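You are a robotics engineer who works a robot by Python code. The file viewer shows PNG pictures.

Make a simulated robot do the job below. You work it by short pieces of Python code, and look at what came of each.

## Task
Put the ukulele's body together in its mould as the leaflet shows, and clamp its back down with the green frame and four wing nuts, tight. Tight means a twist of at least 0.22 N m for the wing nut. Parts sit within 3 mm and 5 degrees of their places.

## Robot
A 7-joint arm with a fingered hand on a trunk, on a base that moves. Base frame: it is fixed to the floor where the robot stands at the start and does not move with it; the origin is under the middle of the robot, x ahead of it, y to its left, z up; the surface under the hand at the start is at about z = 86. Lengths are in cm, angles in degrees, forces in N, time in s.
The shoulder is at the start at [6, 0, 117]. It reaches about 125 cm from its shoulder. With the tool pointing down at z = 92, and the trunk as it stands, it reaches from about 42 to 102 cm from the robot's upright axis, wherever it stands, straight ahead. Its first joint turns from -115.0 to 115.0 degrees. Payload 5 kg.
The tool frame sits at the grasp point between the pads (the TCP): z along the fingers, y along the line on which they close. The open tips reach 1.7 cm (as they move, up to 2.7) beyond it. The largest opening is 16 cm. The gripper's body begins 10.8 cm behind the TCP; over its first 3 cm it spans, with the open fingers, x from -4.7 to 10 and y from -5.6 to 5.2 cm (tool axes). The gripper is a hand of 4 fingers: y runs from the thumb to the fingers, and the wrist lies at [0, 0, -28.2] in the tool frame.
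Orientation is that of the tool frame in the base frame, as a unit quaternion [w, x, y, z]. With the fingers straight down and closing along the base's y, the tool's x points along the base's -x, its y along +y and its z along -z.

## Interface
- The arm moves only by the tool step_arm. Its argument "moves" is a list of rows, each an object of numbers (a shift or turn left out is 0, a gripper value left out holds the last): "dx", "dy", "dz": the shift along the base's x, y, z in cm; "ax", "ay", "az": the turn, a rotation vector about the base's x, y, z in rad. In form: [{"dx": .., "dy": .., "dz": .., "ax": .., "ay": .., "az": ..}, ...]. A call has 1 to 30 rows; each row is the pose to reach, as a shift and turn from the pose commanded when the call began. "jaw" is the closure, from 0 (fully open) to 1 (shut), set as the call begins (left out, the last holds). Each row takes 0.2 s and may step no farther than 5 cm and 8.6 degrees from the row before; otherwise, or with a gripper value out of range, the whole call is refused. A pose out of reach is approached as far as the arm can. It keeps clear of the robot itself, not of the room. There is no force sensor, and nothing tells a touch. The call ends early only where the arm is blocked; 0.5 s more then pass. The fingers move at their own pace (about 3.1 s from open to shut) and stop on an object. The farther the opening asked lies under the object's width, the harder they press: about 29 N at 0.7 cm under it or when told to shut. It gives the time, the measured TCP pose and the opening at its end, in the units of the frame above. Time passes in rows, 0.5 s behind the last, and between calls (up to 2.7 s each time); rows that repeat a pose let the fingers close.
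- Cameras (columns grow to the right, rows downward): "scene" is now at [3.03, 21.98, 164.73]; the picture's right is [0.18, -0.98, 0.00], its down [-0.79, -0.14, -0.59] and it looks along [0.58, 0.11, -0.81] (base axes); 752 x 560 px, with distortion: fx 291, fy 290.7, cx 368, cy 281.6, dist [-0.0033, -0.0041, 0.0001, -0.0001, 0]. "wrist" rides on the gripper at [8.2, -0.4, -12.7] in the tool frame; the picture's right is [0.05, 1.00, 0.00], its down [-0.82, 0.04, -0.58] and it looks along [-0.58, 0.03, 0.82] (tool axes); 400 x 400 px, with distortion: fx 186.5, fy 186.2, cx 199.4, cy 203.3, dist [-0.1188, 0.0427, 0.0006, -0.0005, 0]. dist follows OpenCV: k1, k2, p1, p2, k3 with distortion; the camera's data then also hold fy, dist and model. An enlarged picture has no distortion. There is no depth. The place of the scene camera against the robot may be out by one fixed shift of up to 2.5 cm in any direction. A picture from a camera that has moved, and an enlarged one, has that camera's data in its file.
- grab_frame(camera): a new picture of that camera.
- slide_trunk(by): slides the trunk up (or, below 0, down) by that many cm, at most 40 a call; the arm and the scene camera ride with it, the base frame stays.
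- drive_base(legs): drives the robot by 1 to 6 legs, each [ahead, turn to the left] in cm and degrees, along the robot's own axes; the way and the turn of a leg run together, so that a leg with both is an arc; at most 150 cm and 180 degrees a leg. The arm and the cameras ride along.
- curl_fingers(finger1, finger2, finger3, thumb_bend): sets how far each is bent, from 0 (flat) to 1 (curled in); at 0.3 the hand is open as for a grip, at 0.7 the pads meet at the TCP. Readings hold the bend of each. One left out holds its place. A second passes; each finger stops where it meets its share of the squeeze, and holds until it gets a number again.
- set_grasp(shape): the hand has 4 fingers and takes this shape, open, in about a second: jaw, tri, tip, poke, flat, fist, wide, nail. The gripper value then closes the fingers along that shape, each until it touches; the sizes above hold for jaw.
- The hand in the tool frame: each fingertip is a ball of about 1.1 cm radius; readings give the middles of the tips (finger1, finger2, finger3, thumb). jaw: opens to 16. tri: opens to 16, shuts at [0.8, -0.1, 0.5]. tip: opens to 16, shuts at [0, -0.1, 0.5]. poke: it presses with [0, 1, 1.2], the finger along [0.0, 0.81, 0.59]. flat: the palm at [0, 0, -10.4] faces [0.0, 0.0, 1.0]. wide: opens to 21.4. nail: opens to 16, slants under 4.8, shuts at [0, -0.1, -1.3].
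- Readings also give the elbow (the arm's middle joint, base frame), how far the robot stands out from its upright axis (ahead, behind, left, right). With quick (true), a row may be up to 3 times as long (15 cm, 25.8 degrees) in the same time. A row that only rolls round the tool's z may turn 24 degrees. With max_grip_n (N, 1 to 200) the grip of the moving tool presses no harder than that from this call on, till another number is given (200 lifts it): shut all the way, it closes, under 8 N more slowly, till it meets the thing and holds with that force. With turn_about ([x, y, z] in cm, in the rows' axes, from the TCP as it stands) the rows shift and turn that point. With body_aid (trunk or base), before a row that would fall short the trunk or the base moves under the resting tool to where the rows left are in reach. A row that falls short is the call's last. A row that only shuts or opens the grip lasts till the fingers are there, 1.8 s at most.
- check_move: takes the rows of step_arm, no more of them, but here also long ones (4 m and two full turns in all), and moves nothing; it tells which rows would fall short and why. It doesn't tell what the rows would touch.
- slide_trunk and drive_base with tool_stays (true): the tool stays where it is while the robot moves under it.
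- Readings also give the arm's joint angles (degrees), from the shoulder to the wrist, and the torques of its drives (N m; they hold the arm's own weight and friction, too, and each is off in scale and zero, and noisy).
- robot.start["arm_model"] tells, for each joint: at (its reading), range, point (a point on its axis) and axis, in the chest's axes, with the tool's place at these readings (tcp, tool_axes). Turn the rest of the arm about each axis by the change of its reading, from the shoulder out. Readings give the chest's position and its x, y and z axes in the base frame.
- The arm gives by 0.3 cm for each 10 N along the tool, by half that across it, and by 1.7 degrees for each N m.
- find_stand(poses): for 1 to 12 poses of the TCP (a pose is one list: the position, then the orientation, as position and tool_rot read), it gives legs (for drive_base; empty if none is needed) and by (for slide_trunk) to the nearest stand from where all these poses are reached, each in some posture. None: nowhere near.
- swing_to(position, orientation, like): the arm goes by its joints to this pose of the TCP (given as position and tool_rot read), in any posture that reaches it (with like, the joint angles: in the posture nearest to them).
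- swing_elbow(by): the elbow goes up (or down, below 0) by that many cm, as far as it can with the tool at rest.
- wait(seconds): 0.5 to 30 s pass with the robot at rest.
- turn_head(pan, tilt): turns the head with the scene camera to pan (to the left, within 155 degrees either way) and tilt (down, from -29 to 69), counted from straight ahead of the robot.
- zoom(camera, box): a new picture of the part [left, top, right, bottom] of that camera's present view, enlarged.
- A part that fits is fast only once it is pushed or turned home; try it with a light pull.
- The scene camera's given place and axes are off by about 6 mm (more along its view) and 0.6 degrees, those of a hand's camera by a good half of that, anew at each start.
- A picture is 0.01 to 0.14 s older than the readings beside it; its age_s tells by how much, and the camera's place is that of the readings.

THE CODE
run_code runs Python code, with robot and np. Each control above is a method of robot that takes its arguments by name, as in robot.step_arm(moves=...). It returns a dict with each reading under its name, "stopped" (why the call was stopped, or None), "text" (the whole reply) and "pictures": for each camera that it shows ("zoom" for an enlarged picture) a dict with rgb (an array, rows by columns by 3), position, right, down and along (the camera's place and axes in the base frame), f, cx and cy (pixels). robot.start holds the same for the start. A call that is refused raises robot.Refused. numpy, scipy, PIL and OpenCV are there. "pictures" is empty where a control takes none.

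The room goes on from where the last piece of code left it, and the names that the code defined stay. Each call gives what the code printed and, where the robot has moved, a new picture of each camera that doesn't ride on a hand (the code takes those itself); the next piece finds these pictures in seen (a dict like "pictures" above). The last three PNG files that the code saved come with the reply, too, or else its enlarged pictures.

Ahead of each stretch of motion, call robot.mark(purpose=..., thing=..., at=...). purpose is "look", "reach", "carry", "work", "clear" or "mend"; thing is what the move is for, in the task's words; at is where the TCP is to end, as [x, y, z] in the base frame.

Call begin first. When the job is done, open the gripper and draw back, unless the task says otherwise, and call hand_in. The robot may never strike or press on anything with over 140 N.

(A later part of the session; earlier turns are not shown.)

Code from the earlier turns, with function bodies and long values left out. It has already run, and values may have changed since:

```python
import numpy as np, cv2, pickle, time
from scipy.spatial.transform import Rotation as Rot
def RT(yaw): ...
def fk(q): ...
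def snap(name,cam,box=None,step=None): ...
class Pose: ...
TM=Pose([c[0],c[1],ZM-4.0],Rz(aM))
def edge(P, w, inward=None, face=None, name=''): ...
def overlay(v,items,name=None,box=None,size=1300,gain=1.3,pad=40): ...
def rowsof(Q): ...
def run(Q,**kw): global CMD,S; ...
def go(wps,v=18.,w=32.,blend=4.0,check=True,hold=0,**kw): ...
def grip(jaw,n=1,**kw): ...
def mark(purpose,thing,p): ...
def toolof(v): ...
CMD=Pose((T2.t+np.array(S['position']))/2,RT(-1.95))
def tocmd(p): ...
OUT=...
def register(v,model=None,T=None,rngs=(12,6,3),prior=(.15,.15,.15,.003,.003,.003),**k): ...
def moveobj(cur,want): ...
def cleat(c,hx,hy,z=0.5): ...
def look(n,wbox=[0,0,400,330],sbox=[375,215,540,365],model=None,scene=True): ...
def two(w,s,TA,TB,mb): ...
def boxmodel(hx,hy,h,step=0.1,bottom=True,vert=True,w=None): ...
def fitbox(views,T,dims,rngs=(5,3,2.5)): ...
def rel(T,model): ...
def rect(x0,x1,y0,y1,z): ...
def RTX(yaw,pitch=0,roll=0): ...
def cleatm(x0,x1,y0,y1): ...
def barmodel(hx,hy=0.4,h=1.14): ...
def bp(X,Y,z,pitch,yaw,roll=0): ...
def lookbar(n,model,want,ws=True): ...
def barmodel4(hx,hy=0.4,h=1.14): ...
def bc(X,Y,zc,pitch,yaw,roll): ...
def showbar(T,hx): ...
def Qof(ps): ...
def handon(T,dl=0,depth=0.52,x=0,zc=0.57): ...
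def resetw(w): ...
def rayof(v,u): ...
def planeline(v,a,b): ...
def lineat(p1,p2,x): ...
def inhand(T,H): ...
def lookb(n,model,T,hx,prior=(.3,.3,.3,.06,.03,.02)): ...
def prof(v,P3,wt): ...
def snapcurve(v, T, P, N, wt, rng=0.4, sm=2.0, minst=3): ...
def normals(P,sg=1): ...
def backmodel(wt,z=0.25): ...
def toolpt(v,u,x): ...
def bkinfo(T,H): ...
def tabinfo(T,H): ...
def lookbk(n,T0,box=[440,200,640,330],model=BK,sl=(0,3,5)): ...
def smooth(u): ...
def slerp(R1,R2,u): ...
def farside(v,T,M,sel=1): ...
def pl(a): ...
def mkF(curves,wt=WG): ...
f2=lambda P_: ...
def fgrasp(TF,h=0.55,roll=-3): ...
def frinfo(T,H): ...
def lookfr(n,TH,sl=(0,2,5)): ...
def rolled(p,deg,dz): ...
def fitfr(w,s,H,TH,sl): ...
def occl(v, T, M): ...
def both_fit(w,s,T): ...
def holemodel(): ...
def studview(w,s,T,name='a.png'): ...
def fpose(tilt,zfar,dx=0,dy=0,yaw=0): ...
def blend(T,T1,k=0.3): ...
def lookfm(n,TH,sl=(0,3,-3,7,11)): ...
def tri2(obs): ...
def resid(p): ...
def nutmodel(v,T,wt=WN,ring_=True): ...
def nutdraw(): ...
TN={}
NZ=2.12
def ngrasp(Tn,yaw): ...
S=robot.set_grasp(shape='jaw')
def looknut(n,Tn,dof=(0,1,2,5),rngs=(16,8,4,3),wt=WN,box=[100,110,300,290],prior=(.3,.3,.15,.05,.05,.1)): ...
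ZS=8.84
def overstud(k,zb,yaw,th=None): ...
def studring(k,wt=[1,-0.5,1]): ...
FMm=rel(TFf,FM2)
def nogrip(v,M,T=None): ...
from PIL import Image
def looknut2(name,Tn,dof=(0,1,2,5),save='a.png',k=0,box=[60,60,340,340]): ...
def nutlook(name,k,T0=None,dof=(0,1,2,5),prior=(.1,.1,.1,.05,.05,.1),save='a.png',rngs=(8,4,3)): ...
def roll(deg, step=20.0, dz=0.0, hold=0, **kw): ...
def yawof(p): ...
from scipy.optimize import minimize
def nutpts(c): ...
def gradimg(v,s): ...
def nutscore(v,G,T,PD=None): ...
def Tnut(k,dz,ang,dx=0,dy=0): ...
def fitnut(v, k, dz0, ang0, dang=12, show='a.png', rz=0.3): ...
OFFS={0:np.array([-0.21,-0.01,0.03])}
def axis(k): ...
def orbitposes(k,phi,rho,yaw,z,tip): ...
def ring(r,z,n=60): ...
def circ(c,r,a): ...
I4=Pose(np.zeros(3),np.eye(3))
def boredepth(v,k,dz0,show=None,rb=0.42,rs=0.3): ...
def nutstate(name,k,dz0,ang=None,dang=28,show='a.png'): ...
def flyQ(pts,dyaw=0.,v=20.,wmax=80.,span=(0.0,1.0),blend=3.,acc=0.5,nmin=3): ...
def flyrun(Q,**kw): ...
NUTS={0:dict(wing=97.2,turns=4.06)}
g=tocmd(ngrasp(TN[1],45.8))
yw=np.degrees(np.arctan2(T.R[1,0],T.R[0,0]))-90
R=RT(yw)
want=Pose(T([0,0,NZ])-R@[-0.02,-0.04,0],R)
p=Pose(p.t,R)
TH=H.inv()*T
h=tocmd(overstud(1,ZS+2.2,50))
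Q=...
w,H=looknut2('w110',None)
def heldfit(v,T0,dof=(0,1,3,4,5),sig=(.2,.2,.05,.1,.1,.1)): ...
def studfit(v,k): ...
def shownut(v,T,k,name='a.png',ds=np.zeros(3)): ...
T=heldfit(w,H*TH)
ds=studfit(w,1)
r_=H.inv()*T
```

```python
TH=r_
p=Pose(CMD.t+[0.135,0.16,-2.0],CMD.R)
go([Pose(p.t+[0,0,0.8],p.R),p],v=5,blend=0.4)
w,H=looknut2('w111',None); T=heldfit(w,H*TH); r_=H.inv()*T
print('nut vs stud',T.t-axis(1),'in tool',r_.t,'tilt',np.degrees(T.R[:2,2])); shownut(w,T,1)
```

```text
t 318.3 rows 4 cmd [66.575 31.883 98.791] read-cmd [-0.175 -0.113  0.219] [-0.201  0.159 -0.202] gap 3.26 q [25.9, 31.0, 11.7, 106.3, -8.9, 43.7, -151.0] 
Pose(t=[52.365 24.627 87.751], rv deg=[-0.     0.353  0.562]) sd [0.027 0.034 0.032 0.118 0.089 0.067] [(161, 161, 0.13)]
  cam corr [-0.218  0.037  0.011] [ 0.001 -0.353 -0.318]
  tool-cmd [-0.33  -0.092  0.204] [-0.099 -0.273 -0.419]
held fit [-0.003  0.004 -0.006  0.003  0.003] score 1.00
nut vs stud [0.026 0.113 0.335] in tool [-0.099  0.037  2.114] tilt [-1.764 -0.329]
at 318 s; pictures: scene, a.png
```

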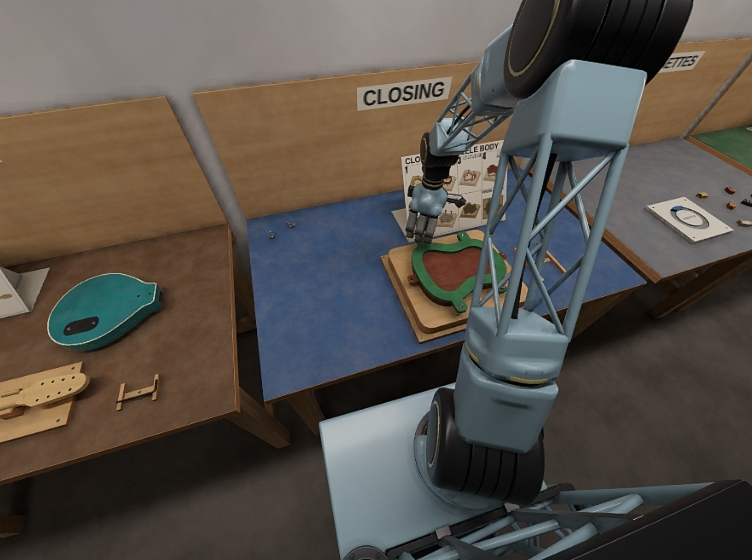

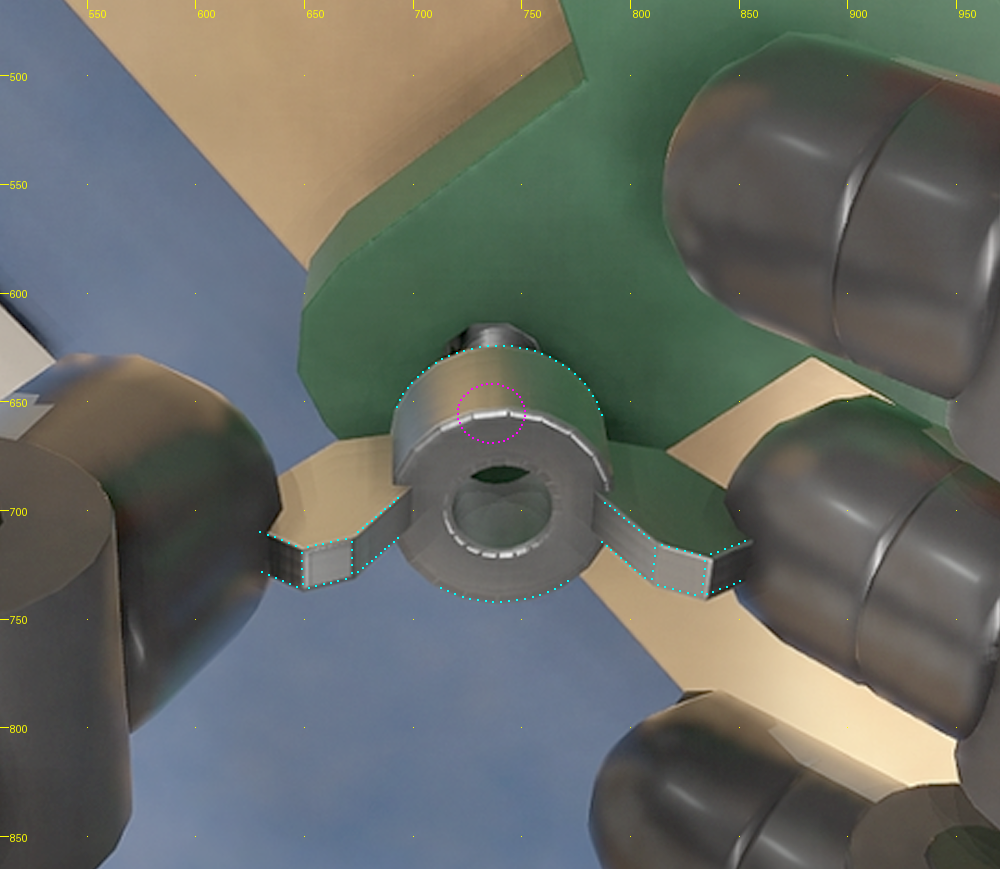

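```python
p=Pose(CMD.t+[-0.035,-0.07,-0.8],CMD.R)
go([Pose(p.t+[0,0,0.6],p.R),p],v=1.8,blend=0.1)
w,H=looknut2('w112',None); T=heldfit(w,H*TH); r_=H.inv()*T
print('nut vs stud',T.t-axis(1),'in tool',r_.t,'tilt',np.degrees(T.R[:2,2]),S['fingertips']); shownut(w,T,1); boredepth(w,1,-0.33,'b.png');
```

```text
t 319.5 rows 4 cmd [66.54  31.813 97.991] read-cmd [-0.15  -0.053  0.179] [ 0.055  0.152 -0.202] gap 3.21 q [25.9, 31.7, 11.6, 106.3, -9.1, 42.9, -150.9] 
Pose(t=[52.327 24.626 87.746], rv deg=[0.017 0.36  0.516]) sd [0.026 0.034 0.031 0.121 0.089 0.065] [(151, 151, 0.11)]
  cam corr [-0.178  0.052  0.017] [-0.016 -0.36  -0.272]
  tool-cmd [-0.281 -0.047  0.189] [ 0.012 -0.284 -0.373]
held fit [ 0.015 -0.02  -0.001 -0.025  0.003] score 0.96
nut vs stud [ 0.004  0.144 -0.481] in tool [-0.115  0.099  2.114] tilt [-0.375 -1.235] [[2.95, 2.22, 0.59], [-0.06, 3.01, 0.7], [-3.01, 2.09, 0.51], [0.01, -2.91, 0.35]]
stud tip 0.790 under the nut top -> nut dz -0.360 score 0.85 0.47 shift [-0.068  0.048]
at 320 s; pictures: scene, a.png, b.png
```

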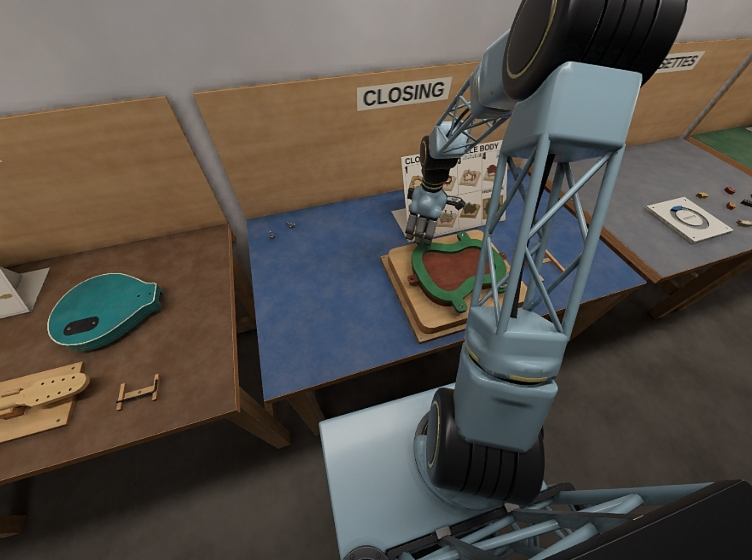

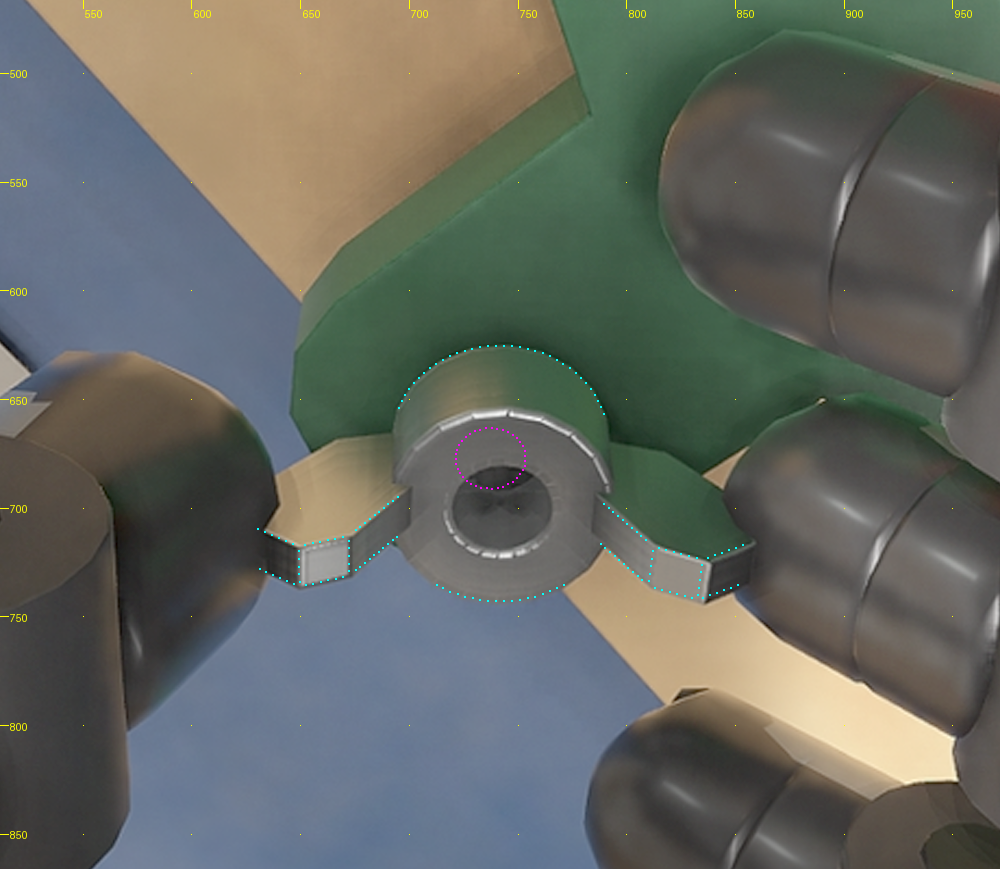

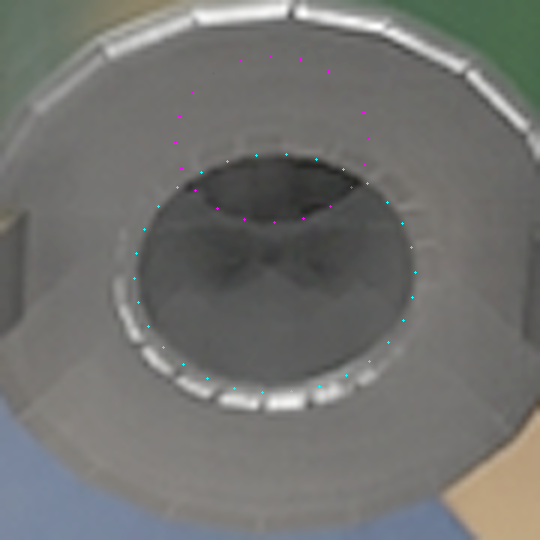

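```python
NUTS[1]=dict(start=np.degrees(np.arctan2(T.R[1,0],T.R[0,0]))); print(NUTS)
mark('work','wing nut 2',Pose(CMD.t+[0,0,-0.12],CMD.R))
roll(340,step=20,dz=-0.12)
w,H,Tn,dzn,an=nutstate('w113',1,-0.47); boredepth(w,1,-0.47,'b.png');
```

```text
{0: {'wing': 97.2, 'turns': 4.06}, 1: {'start': np.float64(140.57474742684727)}}
t 323.6 rows 17 cmd [66.54  31.813 97.871] read-cmd [-0.12  -0.053  0.139] [-0.188 -0.132 -0.044] gap 3.19 q [-28.7, 52.3, -66.4, 106.6, 55.7, 61.4, 137.5] 
yaw 70.0 J7 137.5 tau7 0.08 tips [0.04, 2.95, 0.73] [-0.01, -3.04, 0.4] [40.0, -360.0]
Pose(t=[52.628 24.657 87.708], rv deg=[-0.337 -1.179  0.302]) sd [0.04  0.089 0.027 0.249 0.118 0.072] [(108, 104, 0.12)]
  cam corr [ 0.142 -0.09  -0.246] [ 0.335  1.18  -0.058]
  tool-cmd [-0.319 -0.088 -0.122] [ 0.241  1.114 -0.08 ]
nut dz -0.751 side -0.108 wing 161.8 (vs hand y 1.9) in tool [-0.056  0.045  1.955] score 0.957
stud tip 0.675 under the nut top -> nut dz -0.475 score 0.63 0.48 shift [-0.116 -0.167]
at 324 s; pictures: scene, a.png, b.png
```

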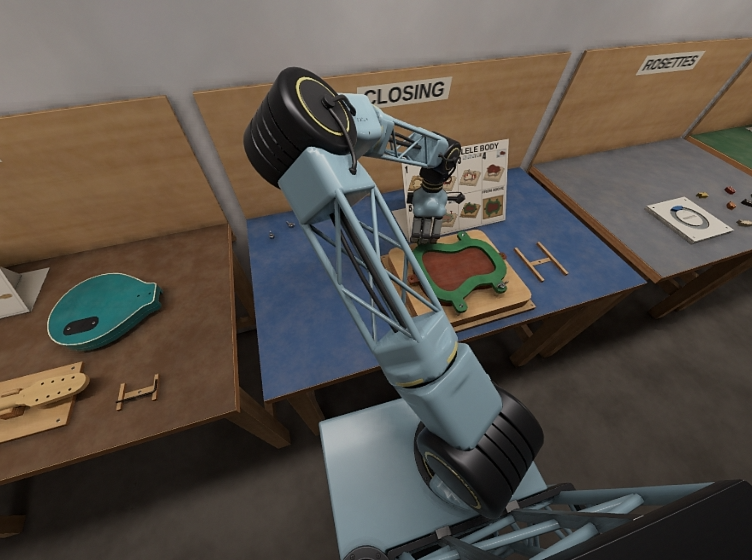

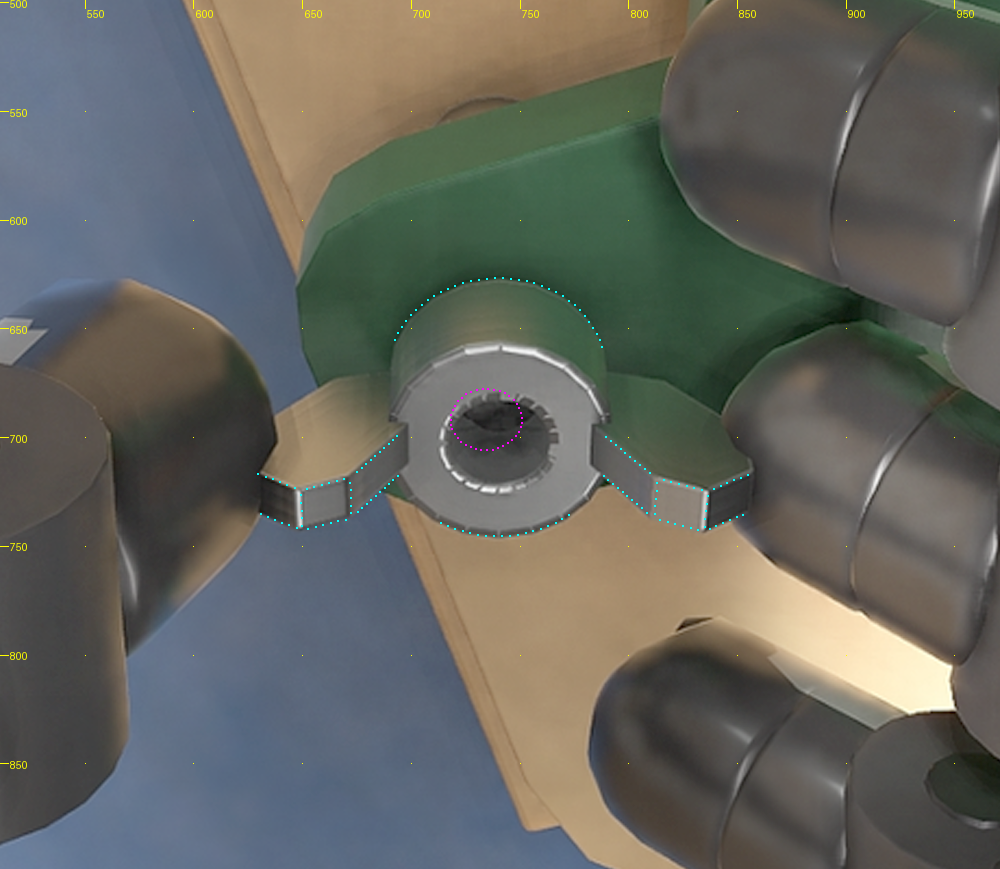

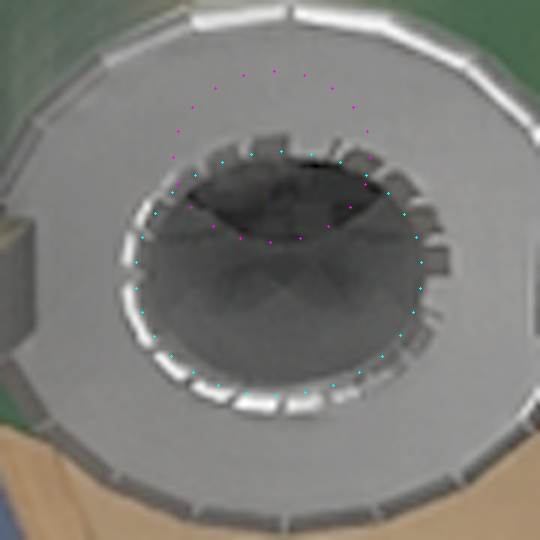

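```python
def looknut2(name,Tn=None,box=[60,60,340,340]):
    w=snap(name,'wrist',box); resetw(w)
    try: register(w,nogrip(w,OUT+FMm),rngs=(12,6,3),prior=(.15,.15,.08,.002,.002,.003))
    except Exception as e: print('no registration',e)
    return w,toolof(w)
def spinplan(k,wing,turn,tipy=-3.75,delta=35.,step=30.):
    # hand centred on the nut, wings along tool y; returns poses for the thumb's orbit
    yaw=yawof(CMD); phi0=yaw-90; a=phi0+((wing-phi0+90)%180-90)-180; tot=phi0-(a-turn+delta)
    n=int(np.ceil((tot-12)/step)); d=np.r_[0,12,12+(tot-12)*np.arange(1,n+1)/n]
    rho=np.interp(d,[0,12,40,70,100,9999],[-tipy,3.65,3.1,2.55,2.3,2.3]); z=CMD.t[2]-0.125*np.clip(d-145,0,None)/360
    ps=orbitposes(k,phi0-d,rho,yaw,z,[0,tipy]); ps[0]=Pose(CMD.t.copy(),CMD.R)
    return ps,phi0-d,a-turn
OFFS[1]=np.array([-0.235,-0.115,0.1])
ps,phis,wend=spinplan(1,161.8,1093); print(len(ps),wend%180,ps[1].t-CMD.t)
m=22
mark('work','wing nut 2',ps[-1])
run(Qof(ps[:m]),jaw=0.675)
print(S['fingertips'],phis[m-1]%360)
w,H=looknut2('w114'); Tn,dzn,an=fitnut(w,1,-0.65,phis[m-1]-38,dang=24); boredepth(w,1,-0.65,'b.png');
```

```text
43 148.79999999999995 [-0.469 -0.576  0.   ]
t 329.5 rows 22 cmd [62.943 35.471 97.71 ] read-cmd [-0.283  0.029  0.07 ] [-0.188 -0.132 -0.044] gap 5.02 q [-34.5, 49.7, -68.0, 113.7, 55.9, 58.5, 137.1] 
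[[3.05, 3.54, 0.6], [0.11, 3.69, 0.56], [-2.98, 3.59, 0.54], [0.03, -3.58, 0.35]] 90.82926829268297
Pose(t=[52.349 24.674 87.685], rv deg=[0.053 0.132 0.316]) sd [0.023 0.021 0.025 0.076 0.079 0.055] [(174, 163, 0.21)]
  cam corr [-0.104  0.051  0.038] [-0.052 -0.133 -0.072]
  tool-cmd [-0.348  0.006  0.124] [-0.146 -0.198 -0.094]
nut dz -0.682 side -0.063 wing -677.8 (vs hand y 62.3) in tool [ 2.179 -4.658  1.99 ] score 0.791
stud tip 0.200 under the nut top -> nut dz -0.950 score 0.59 0.36 shift [-0.057  0.033]
at 330 s; pictures: scene, a.png, b.png
```

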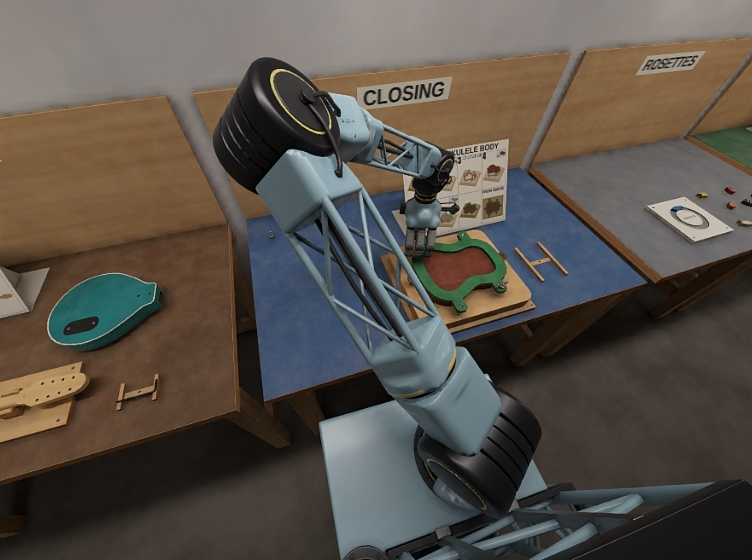

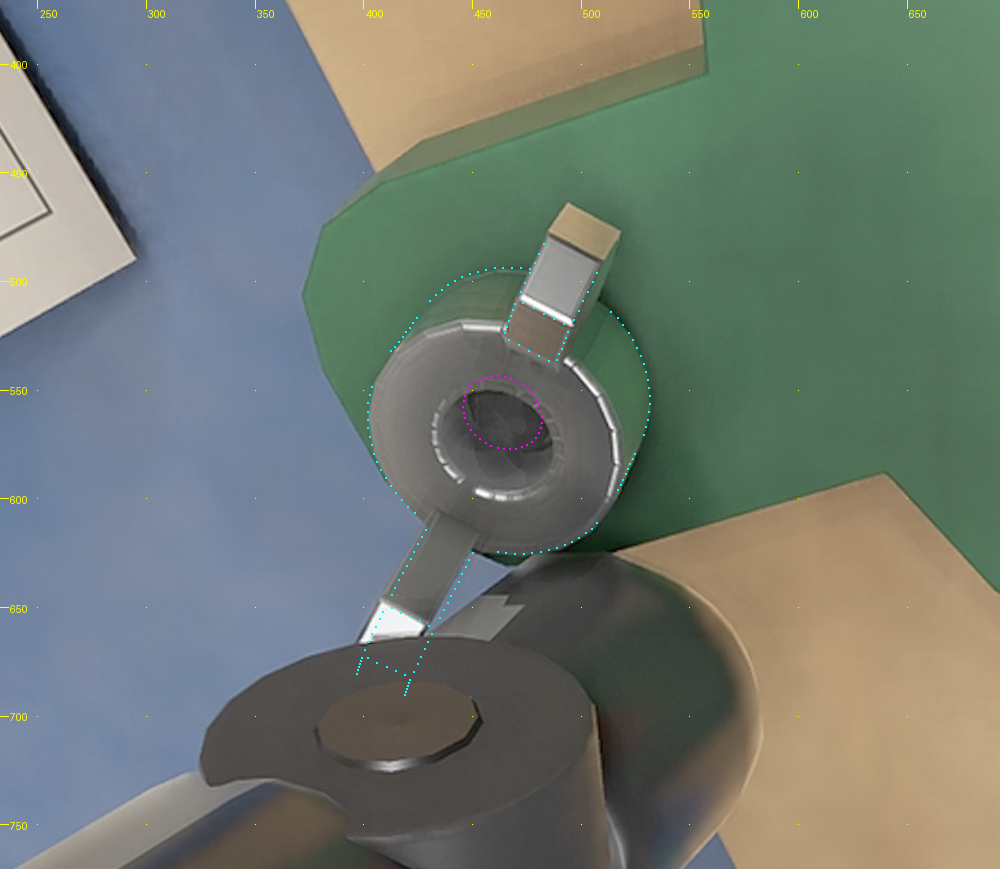

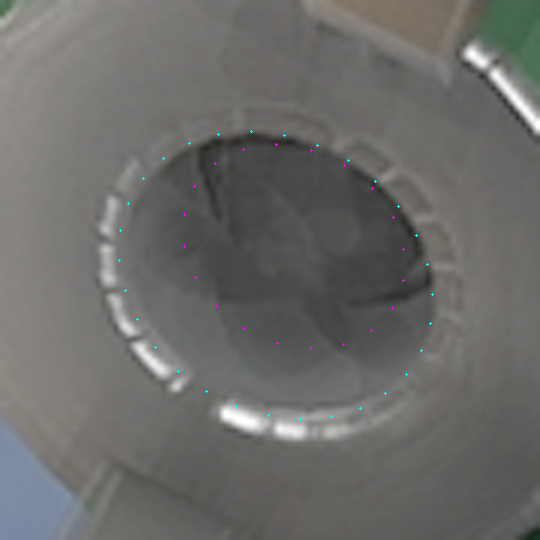

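```python
run(Qof(ps[m:]))
print(S['fingertips'],phis[-1]%360)
w,H=looknut2('w115'); Tn,dzn,an=fitnut(w,1,-0.83,wend,dang=24); boredepth(w,1,-0.83,'b.png');
NUTS[1].update(wing=an%180,turns=(338.8+(-198.2-an))/360); print(NUTS)
```

```text
t 334.8 rows 21 cmd [60.681 33.019 97.492] read-cmd [-0.071 -0.019  0.088] [-0.094 -0.066 -0.363] gap 5.04 q [-32.4, 49.0, -68.2, 115.8, 56.3, 57.4, 133.3] 
[[3.06, 3.55, 0.58], [-0.03, 3.35, 0.55], [-2.87, 3.34, 0.55], [-0.09, -3.76, 0.35]] 183.79999999999995
Pose(t=[52.468 24.757 87.709], rv deg=[0.118 0.096 0.431]) sd [0.021 0.025 0.023 0.071 0.069 0.06 ] [(169, 152, 0.16)]
  cam corr [-0.211 -0.014  0.008] [-0.118 -0.096 -0.187]
  tool-cmd [-0.341 -0.103  0.091] [-0.165 -0.129 -0.369]
nut dz -0.450 side 0.073 wing -1302.7 (vs hand y -22.3) in tool [-0.958 -6.011  1.503] score 0.437
stud tip 0.835 under the nut top -> nut dz -0.315 score 1.23 0.26 shift [-0.101  0.168]
{0: {'wing': 97.2, 'turns': 4.06}, 1: {'start': np.float64(140.57474742684727), 'wing': np.float64(137.3355019701296), 'turns': np.float64(4.009068050082973)}}
at 335 s; pictures: scene, a.png, b.png
```

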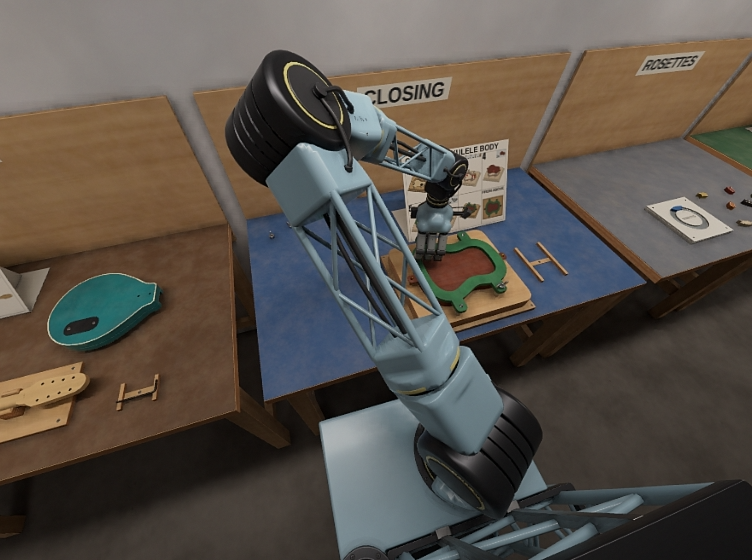

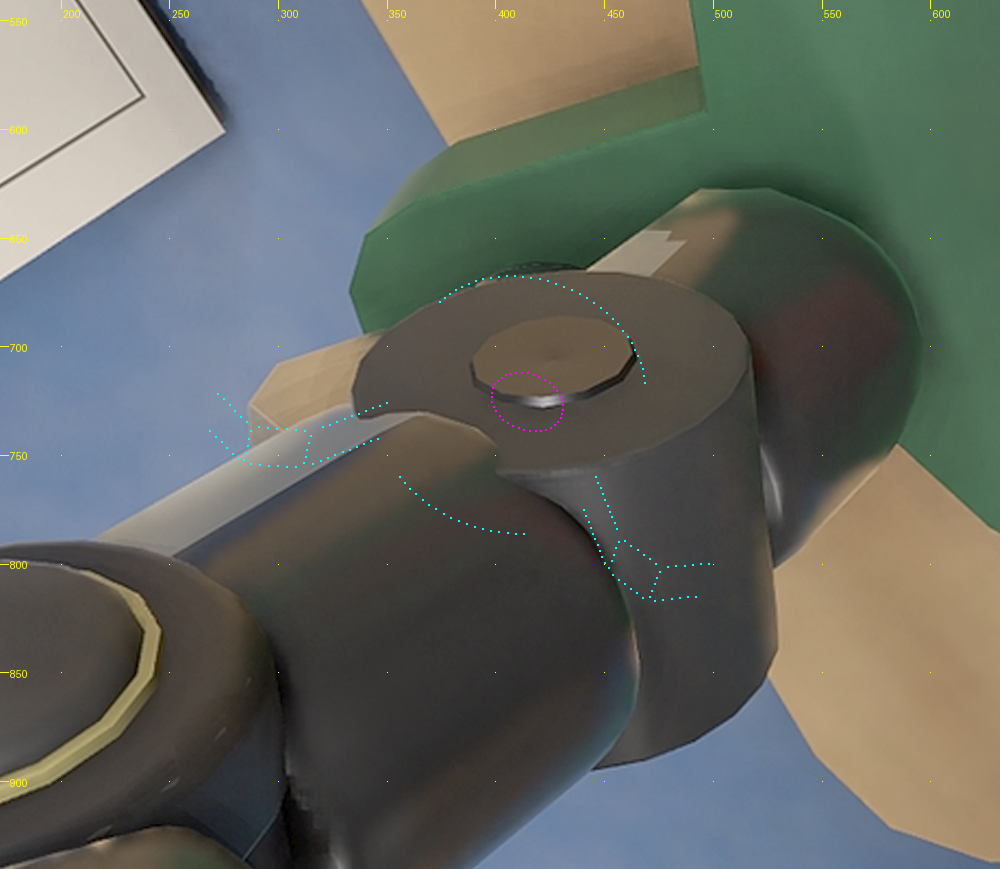

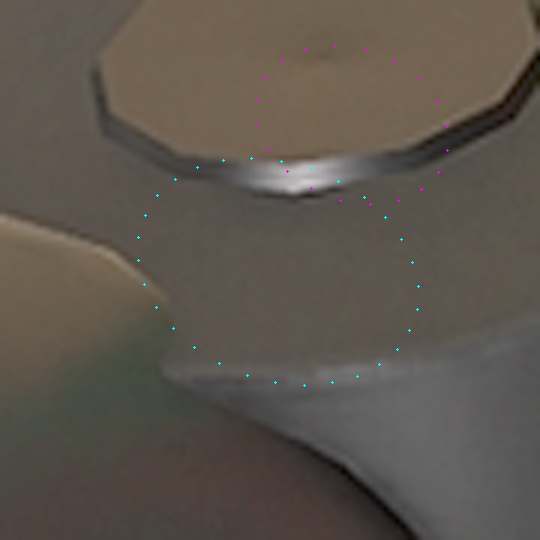

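```python
g=tocmd(ngrasp(TN[2],-85.5)); g.t[:2]+=[0.1,0.1]
Q=flyQ([CMD.t+[0,0,5.5],[g.t[0]-8,g.t[1]-12,102.0],g.t+[0,0,3]],dyaw=274.5-70,v=19,wmax=80,span=(0.12,0.9),blend=[3,6],acc=1.0)
mark('reach','wing nut 3',g)
flyrun(Q)
print(yawof(CMD),S['joint angles'],S['fingertips'])
w,T,H=looknut('116',TN[2]); print(T.t,TN[2].t,np.degrees(np.arctan2(T.R[1,0],T.R[0,0])))
r=robot.zoom(camera='scene',box=[400,222,525,315]); Image.fromarray(r['pictures']['zoom']['rgb']).resize((1300,968),Image.LANCZOS).save('b.png')
```

```text
rows 23 max step 3.64 14.2
t 339.9 rows 23 cmd [92.879 80.969 90.951] read-cmd [-0.119  0.031  0.149] [ 0.006 -0.162 -0.042] gap 5.15 q [-28.4, 67.0, -21.4, 48.1, 21.3, 67.8, 4.9] 
-85.50000000000001 [-28.4, 67.0, -21.4, 48.1, 21.3, 67.8, 4.9] [[2.97, 3.67, 0.66], [-0.04, 3.59, 0.61], [-3.06, 3.67, 0.69], [-0.05, -3.86, 0.52]]
Pose(t=[92.392 80.944 85.777], rv deg=[0.    0.    4.765]) sd [0.009 0.038 0.075 0.    0.    0.234] [(115, 115, 0.22)]
nut base in tool [ 0.027 -0.291  5.3  ] axis [-0.   0.1] wing dir 0.3
[92.392 80.944 85.777] [92.489 80.802 85.901] 4.7650349265908805
at 340 s; pictures: scene, a.png, b.png
```

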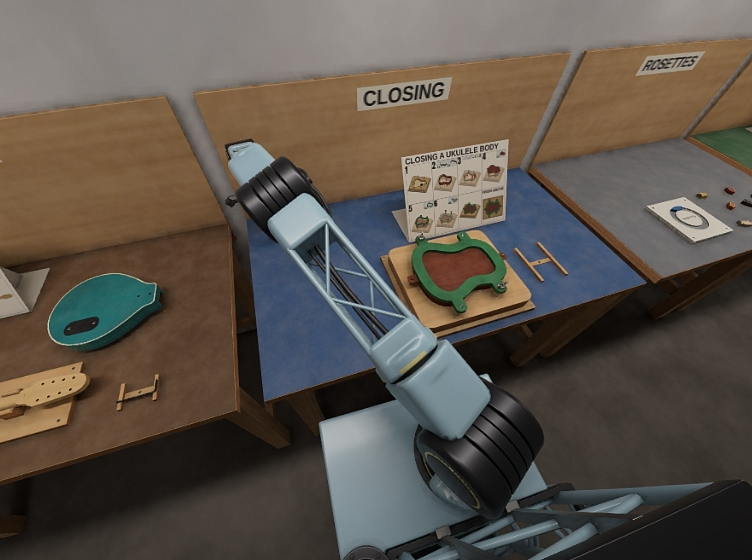

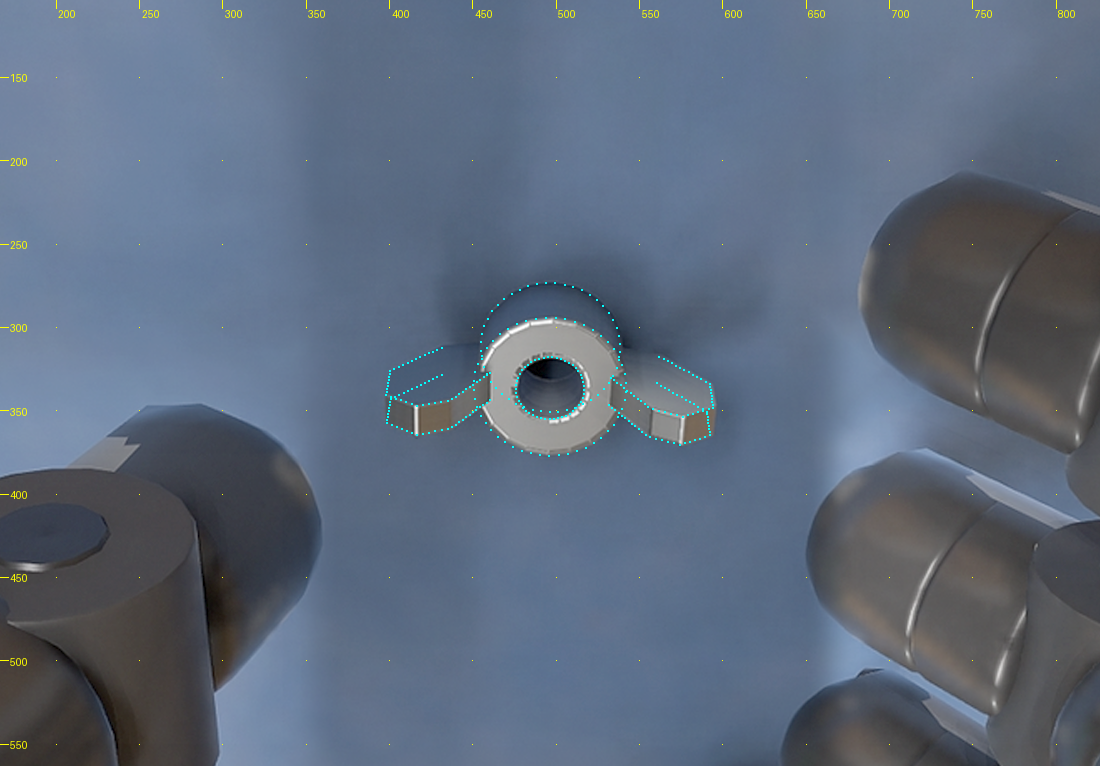

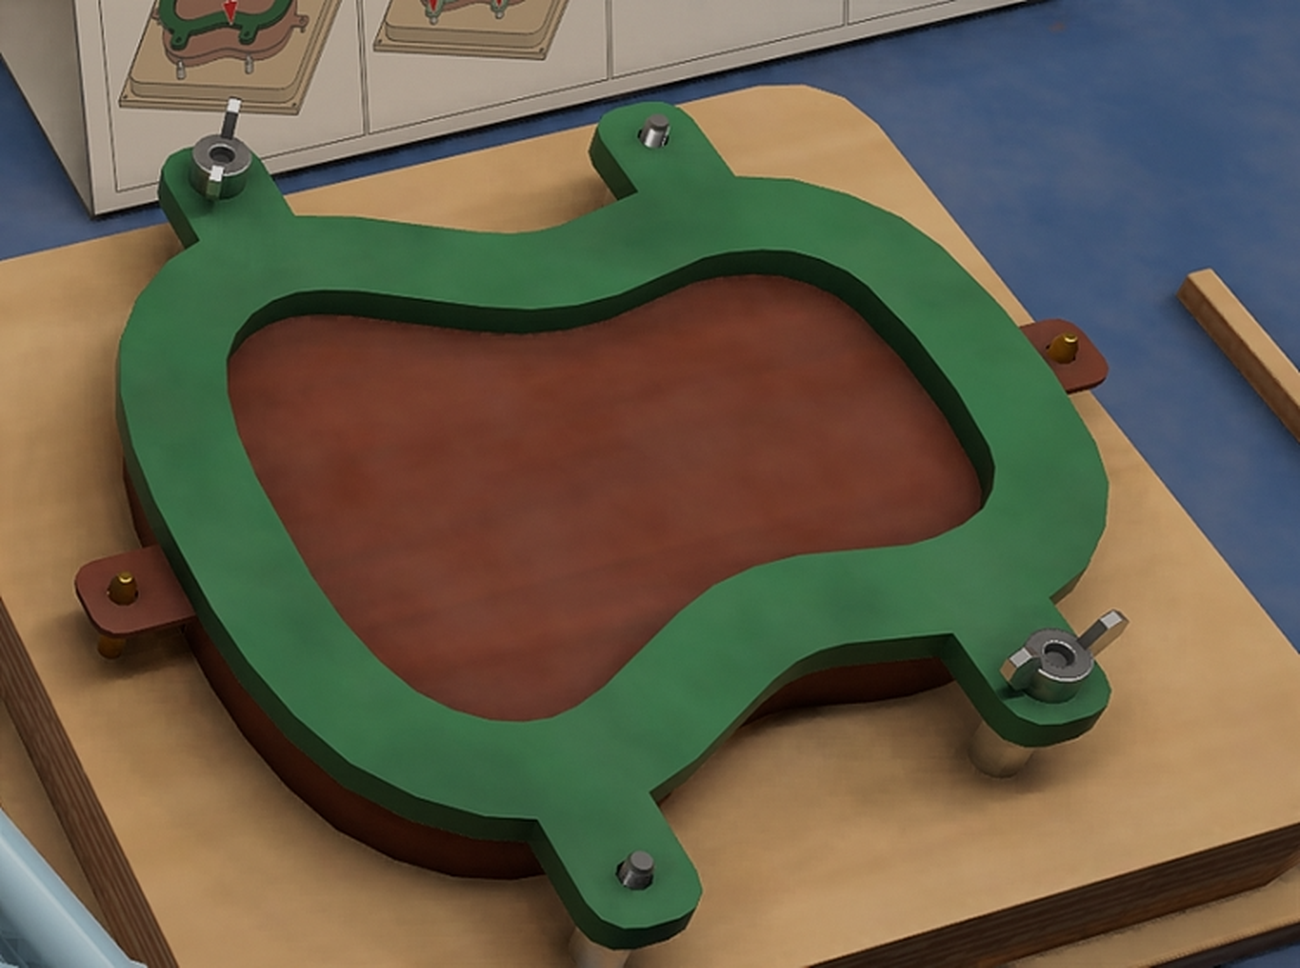

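```python
def alongray(v,T,z):
    d=T.t-v.pos; return Pose(v.pos+d*(z-v.pos[2])/d[2],T.R)
T=alongray(w,T,0.5*(T.t[2]+85.9))
yw=np.degrees(np.arctan2(T.R[1,0],T.R[0,0]))-90
R=RT(yw); want=Pose(T([0,0,NZ])-R@[0.0,-0.02,0],R); p=moveobj(H,want); p=Pose(p.t,R); print(p.t)
mark('reach','wing nut 3',p)
go([Pose(p.t+[0,0,1.2],R),p],v=8,blend=0.6)
grip(0.81,5,max_grip_n=8)
print(S['fingertips'])
w,T,H=looknut('117',T); TH=H.inv()*T; print(T.t)
```

```text
[92.611 81.005 87.831]
t 340.9 rows 3 cmd [92.611 81.005 87.831] read-cmd [-0.131  0.085  0.089] [ 0.084 -0.078  0.179] gap 5.15 q [-28.4, 68.6, -20.8, 48.8, 21.3, 65.4, 4.4] 
t 342.4 rows 5 cmd [92.611 81.005 87.831] read-cmd [-0.131  0.085  0.119] [ 0.084 -0.078  0.179] gap 3.39 q [-28.4, 68.5, -20.8, 48.9, 21.3, 65.3, 4.4] 
tips [[2.94, 2.47, 0.5], [-0.01, 2.99, 0.7], [-3.04, 2.54, 0.56], [0.01, -2.85, 0.43]] bend [0.63, 0.6, 0.63, 0.62]
[[2.94, 2.47, 0.5], [-0.01, 2.99, 0.7], [-3.04, 2.54, 0.56], [0.01, -2.85, 0.43]]
Pose(t=[92.563 80.922 85.836], rv deg=[0.    0.    6.404]) sd [0.009 0.036 0.058 0.    0.    0.242] [(123, 115, 0.26)]
nut base in tool [-0.095  0.151  2.107] axis [0. 0.] wing dir 1.5
[92.563 80.922 85.836]
at 342 s; pictures: scene, a.png
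```

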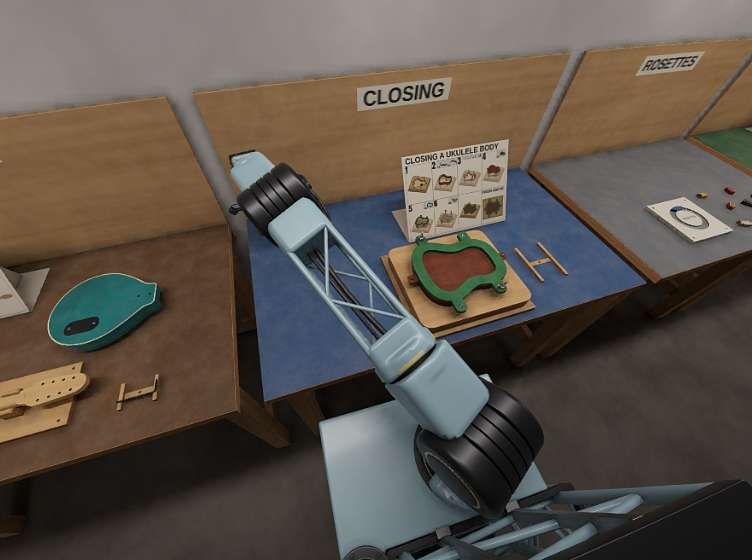

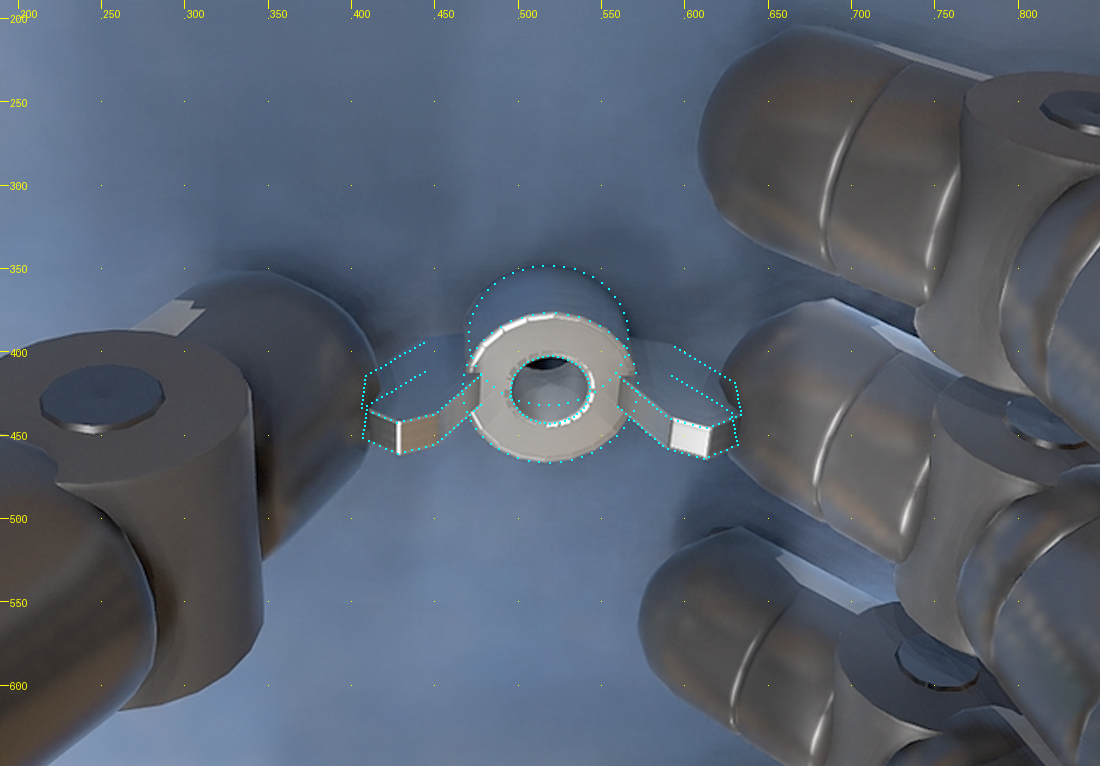

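```python
h=overstud(2,ZS+0.55,34); h=Pose(h.t-[-0.25,-0.08,0.08],h.R); print(h.t)
Q=flyQ([CMD.t+[0,0,7],[h.t[0]+30,h.t[1]+28,102.0],h.t+[0,0,3.0],h.t],dyaw=34-yawof(CMD),v=19,wmax=42,span=(0.12,0.88),blend=[3,10,2.5],acc=1.1)
print(np.c_[Q[-6:,:3]+CMD.t].round(2))
mark('carry','wing nut 3',tocmd(overstud(2,ZS-0.35,34)))
flyrun(Q)
print(S['fingertips'],S['joint angles'],S["joints allow a turn about the tool's z of"])
w,H=looknut2('w118'); T=heldfit(w,H*TH); r_=H.inv()*T
print('nut vs stud',T.t-axis(2),'in tool',r_.t,'tilt',np.degrees(T.R[:2,2])); shownut(w,T,2)
```

```text
[38.521 31.556 99.124]
[[ 42.8   35.55 102.11]
 [ 40.38  33.29 102.12]
 [ 38.68  31.71 101.38]
 [ 38.52  31.56  99.88]
 [ 38.52  31.56  99.22]
 [ 38.52  31.56  99.12]]
rows 28 max step 3.66 7.0
t 348.4 rows 28 cmd [38.521 31.556 99.124] read-cmd [-0.131 -0.126  0.056] [0.11  0.034 0.079] gap 3.34 q [22.4, 9.5, -9.0, 141.6, 3.2, 29.1, -160.2] 
[[2.96, 2.44, 0.55], [-0.01, 2.99, 0.7], [-2.9, 2.33, 0.54], [0.01, -2.85, 0.43]] [22.4, 9.5, -9.0, 141.6, 3.2, 29.1, -160.2] [360.0, -20.0]
Pose(t=[52.321 24.576 87.846], rv deg=[-0.056 -0.003  0.179]) sd [0.016 0.026 0.02  0.045 0.045 0.055] [(390, 373, 0.21)]
  cam corr [-0.027  0.091 -0.136] [0.056 0.003 0.065]
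  tool-cmd [-0.241  0.003 -0.051] [0.111 0.02  0.104]
held fit [-0.029 -0.027 -0.007  0.039 -0.034] score 1.03
nut vs stud [0.089 0.036 0.421] in tool [-0.133  0.063  2.106] tilt [-1.61   1.516]
at 348 s; pictures: scene, a.png
```

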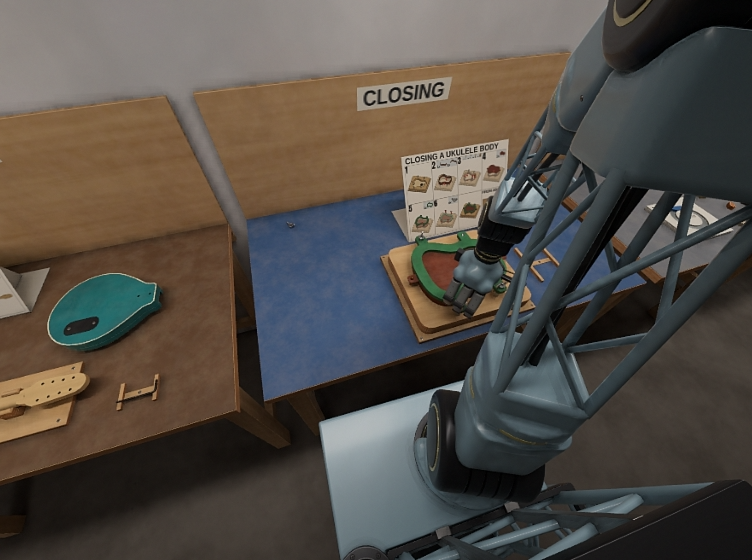

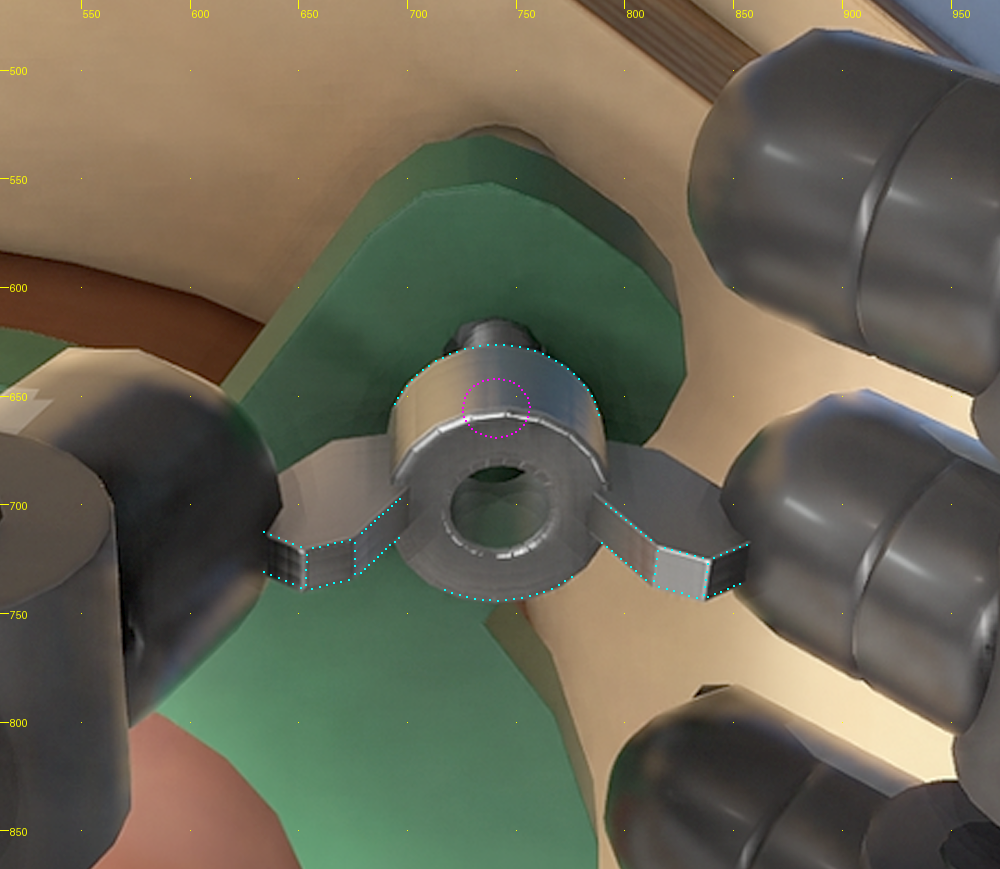

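```python
TH=r_
p=Pose(CMD.t+[-0.055,-0.025,-0.92],CMD.R)
go([Pose(p.t+[0,0,0.65],p.R),p],v=1.8,blend=0.1)
w,H=looknut2('w119'); T=heldfit(w,H*TH); r_=H.inv()*T
print('nut vs stud',T.t-axis(2),'in tool',r_.t,'tilt',np.degrees(T.R[:2,2]),S['fingertips']); shownut(w,T,2); boredepth(w,2,-0.35,'b.png');
Qr=np.zeros((17,6)); Qr[:,5]=-np.radians(20*np.arange(1,18)); print(robot.check_move(moves=rowsof(Qr))['text'][:300])
```

```text
t 349.7 rows 5 cmd [38.466 31.531 98.204] read-cmd [-0.196  0.049  0.086] [0.219 0.067 0.079] gap 3.37 q [22.7, 10.6, -8.8, 142.0, 3.6, 27.7, -160.6] 
Pose(t=[52.274 24.595 87.841], rv deg=[-0.012  0.002  0.17 ]) sd [0.016 0.028 0.02  0.045 0.052 0.054] [(366, 362, 0.25)]
  cam corr [ 0.018  0.087 -0.135] [ 0.012 -0.002  0.074]
  tool-cmd [-0.229  0.078 -0.038] [0.121 0.031 0.113]
held fit [ 0.001 -0.007 -0.019 -0.003 -0.   ] score 1.06
nut vs stud [ 0.073  0.11  -0.486] in tool [-0.17   0.067  2.105] tilt [-2.425  0.774] [[2.96, 2.44, 0.55], [-0.03, 3.06, 0.65], [-2.9, 2.33, 0.54], [0.01, -2.85, 0.43]]
stud tip 0.840 under the nut top -> nut dz -0.310 score 0.91 0.45 shift [-0.043  0.059]
every row is in reach
fingertips at the last pose, as now bent (base frame): [[34.6, 30.5, 97.8], [35.9, 33.3, 97.7], [38.3, 35.3, 97.8], [40.7, 29.8, 97.9]]
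at 350 s; pictures: scene, a.png, b.png
```

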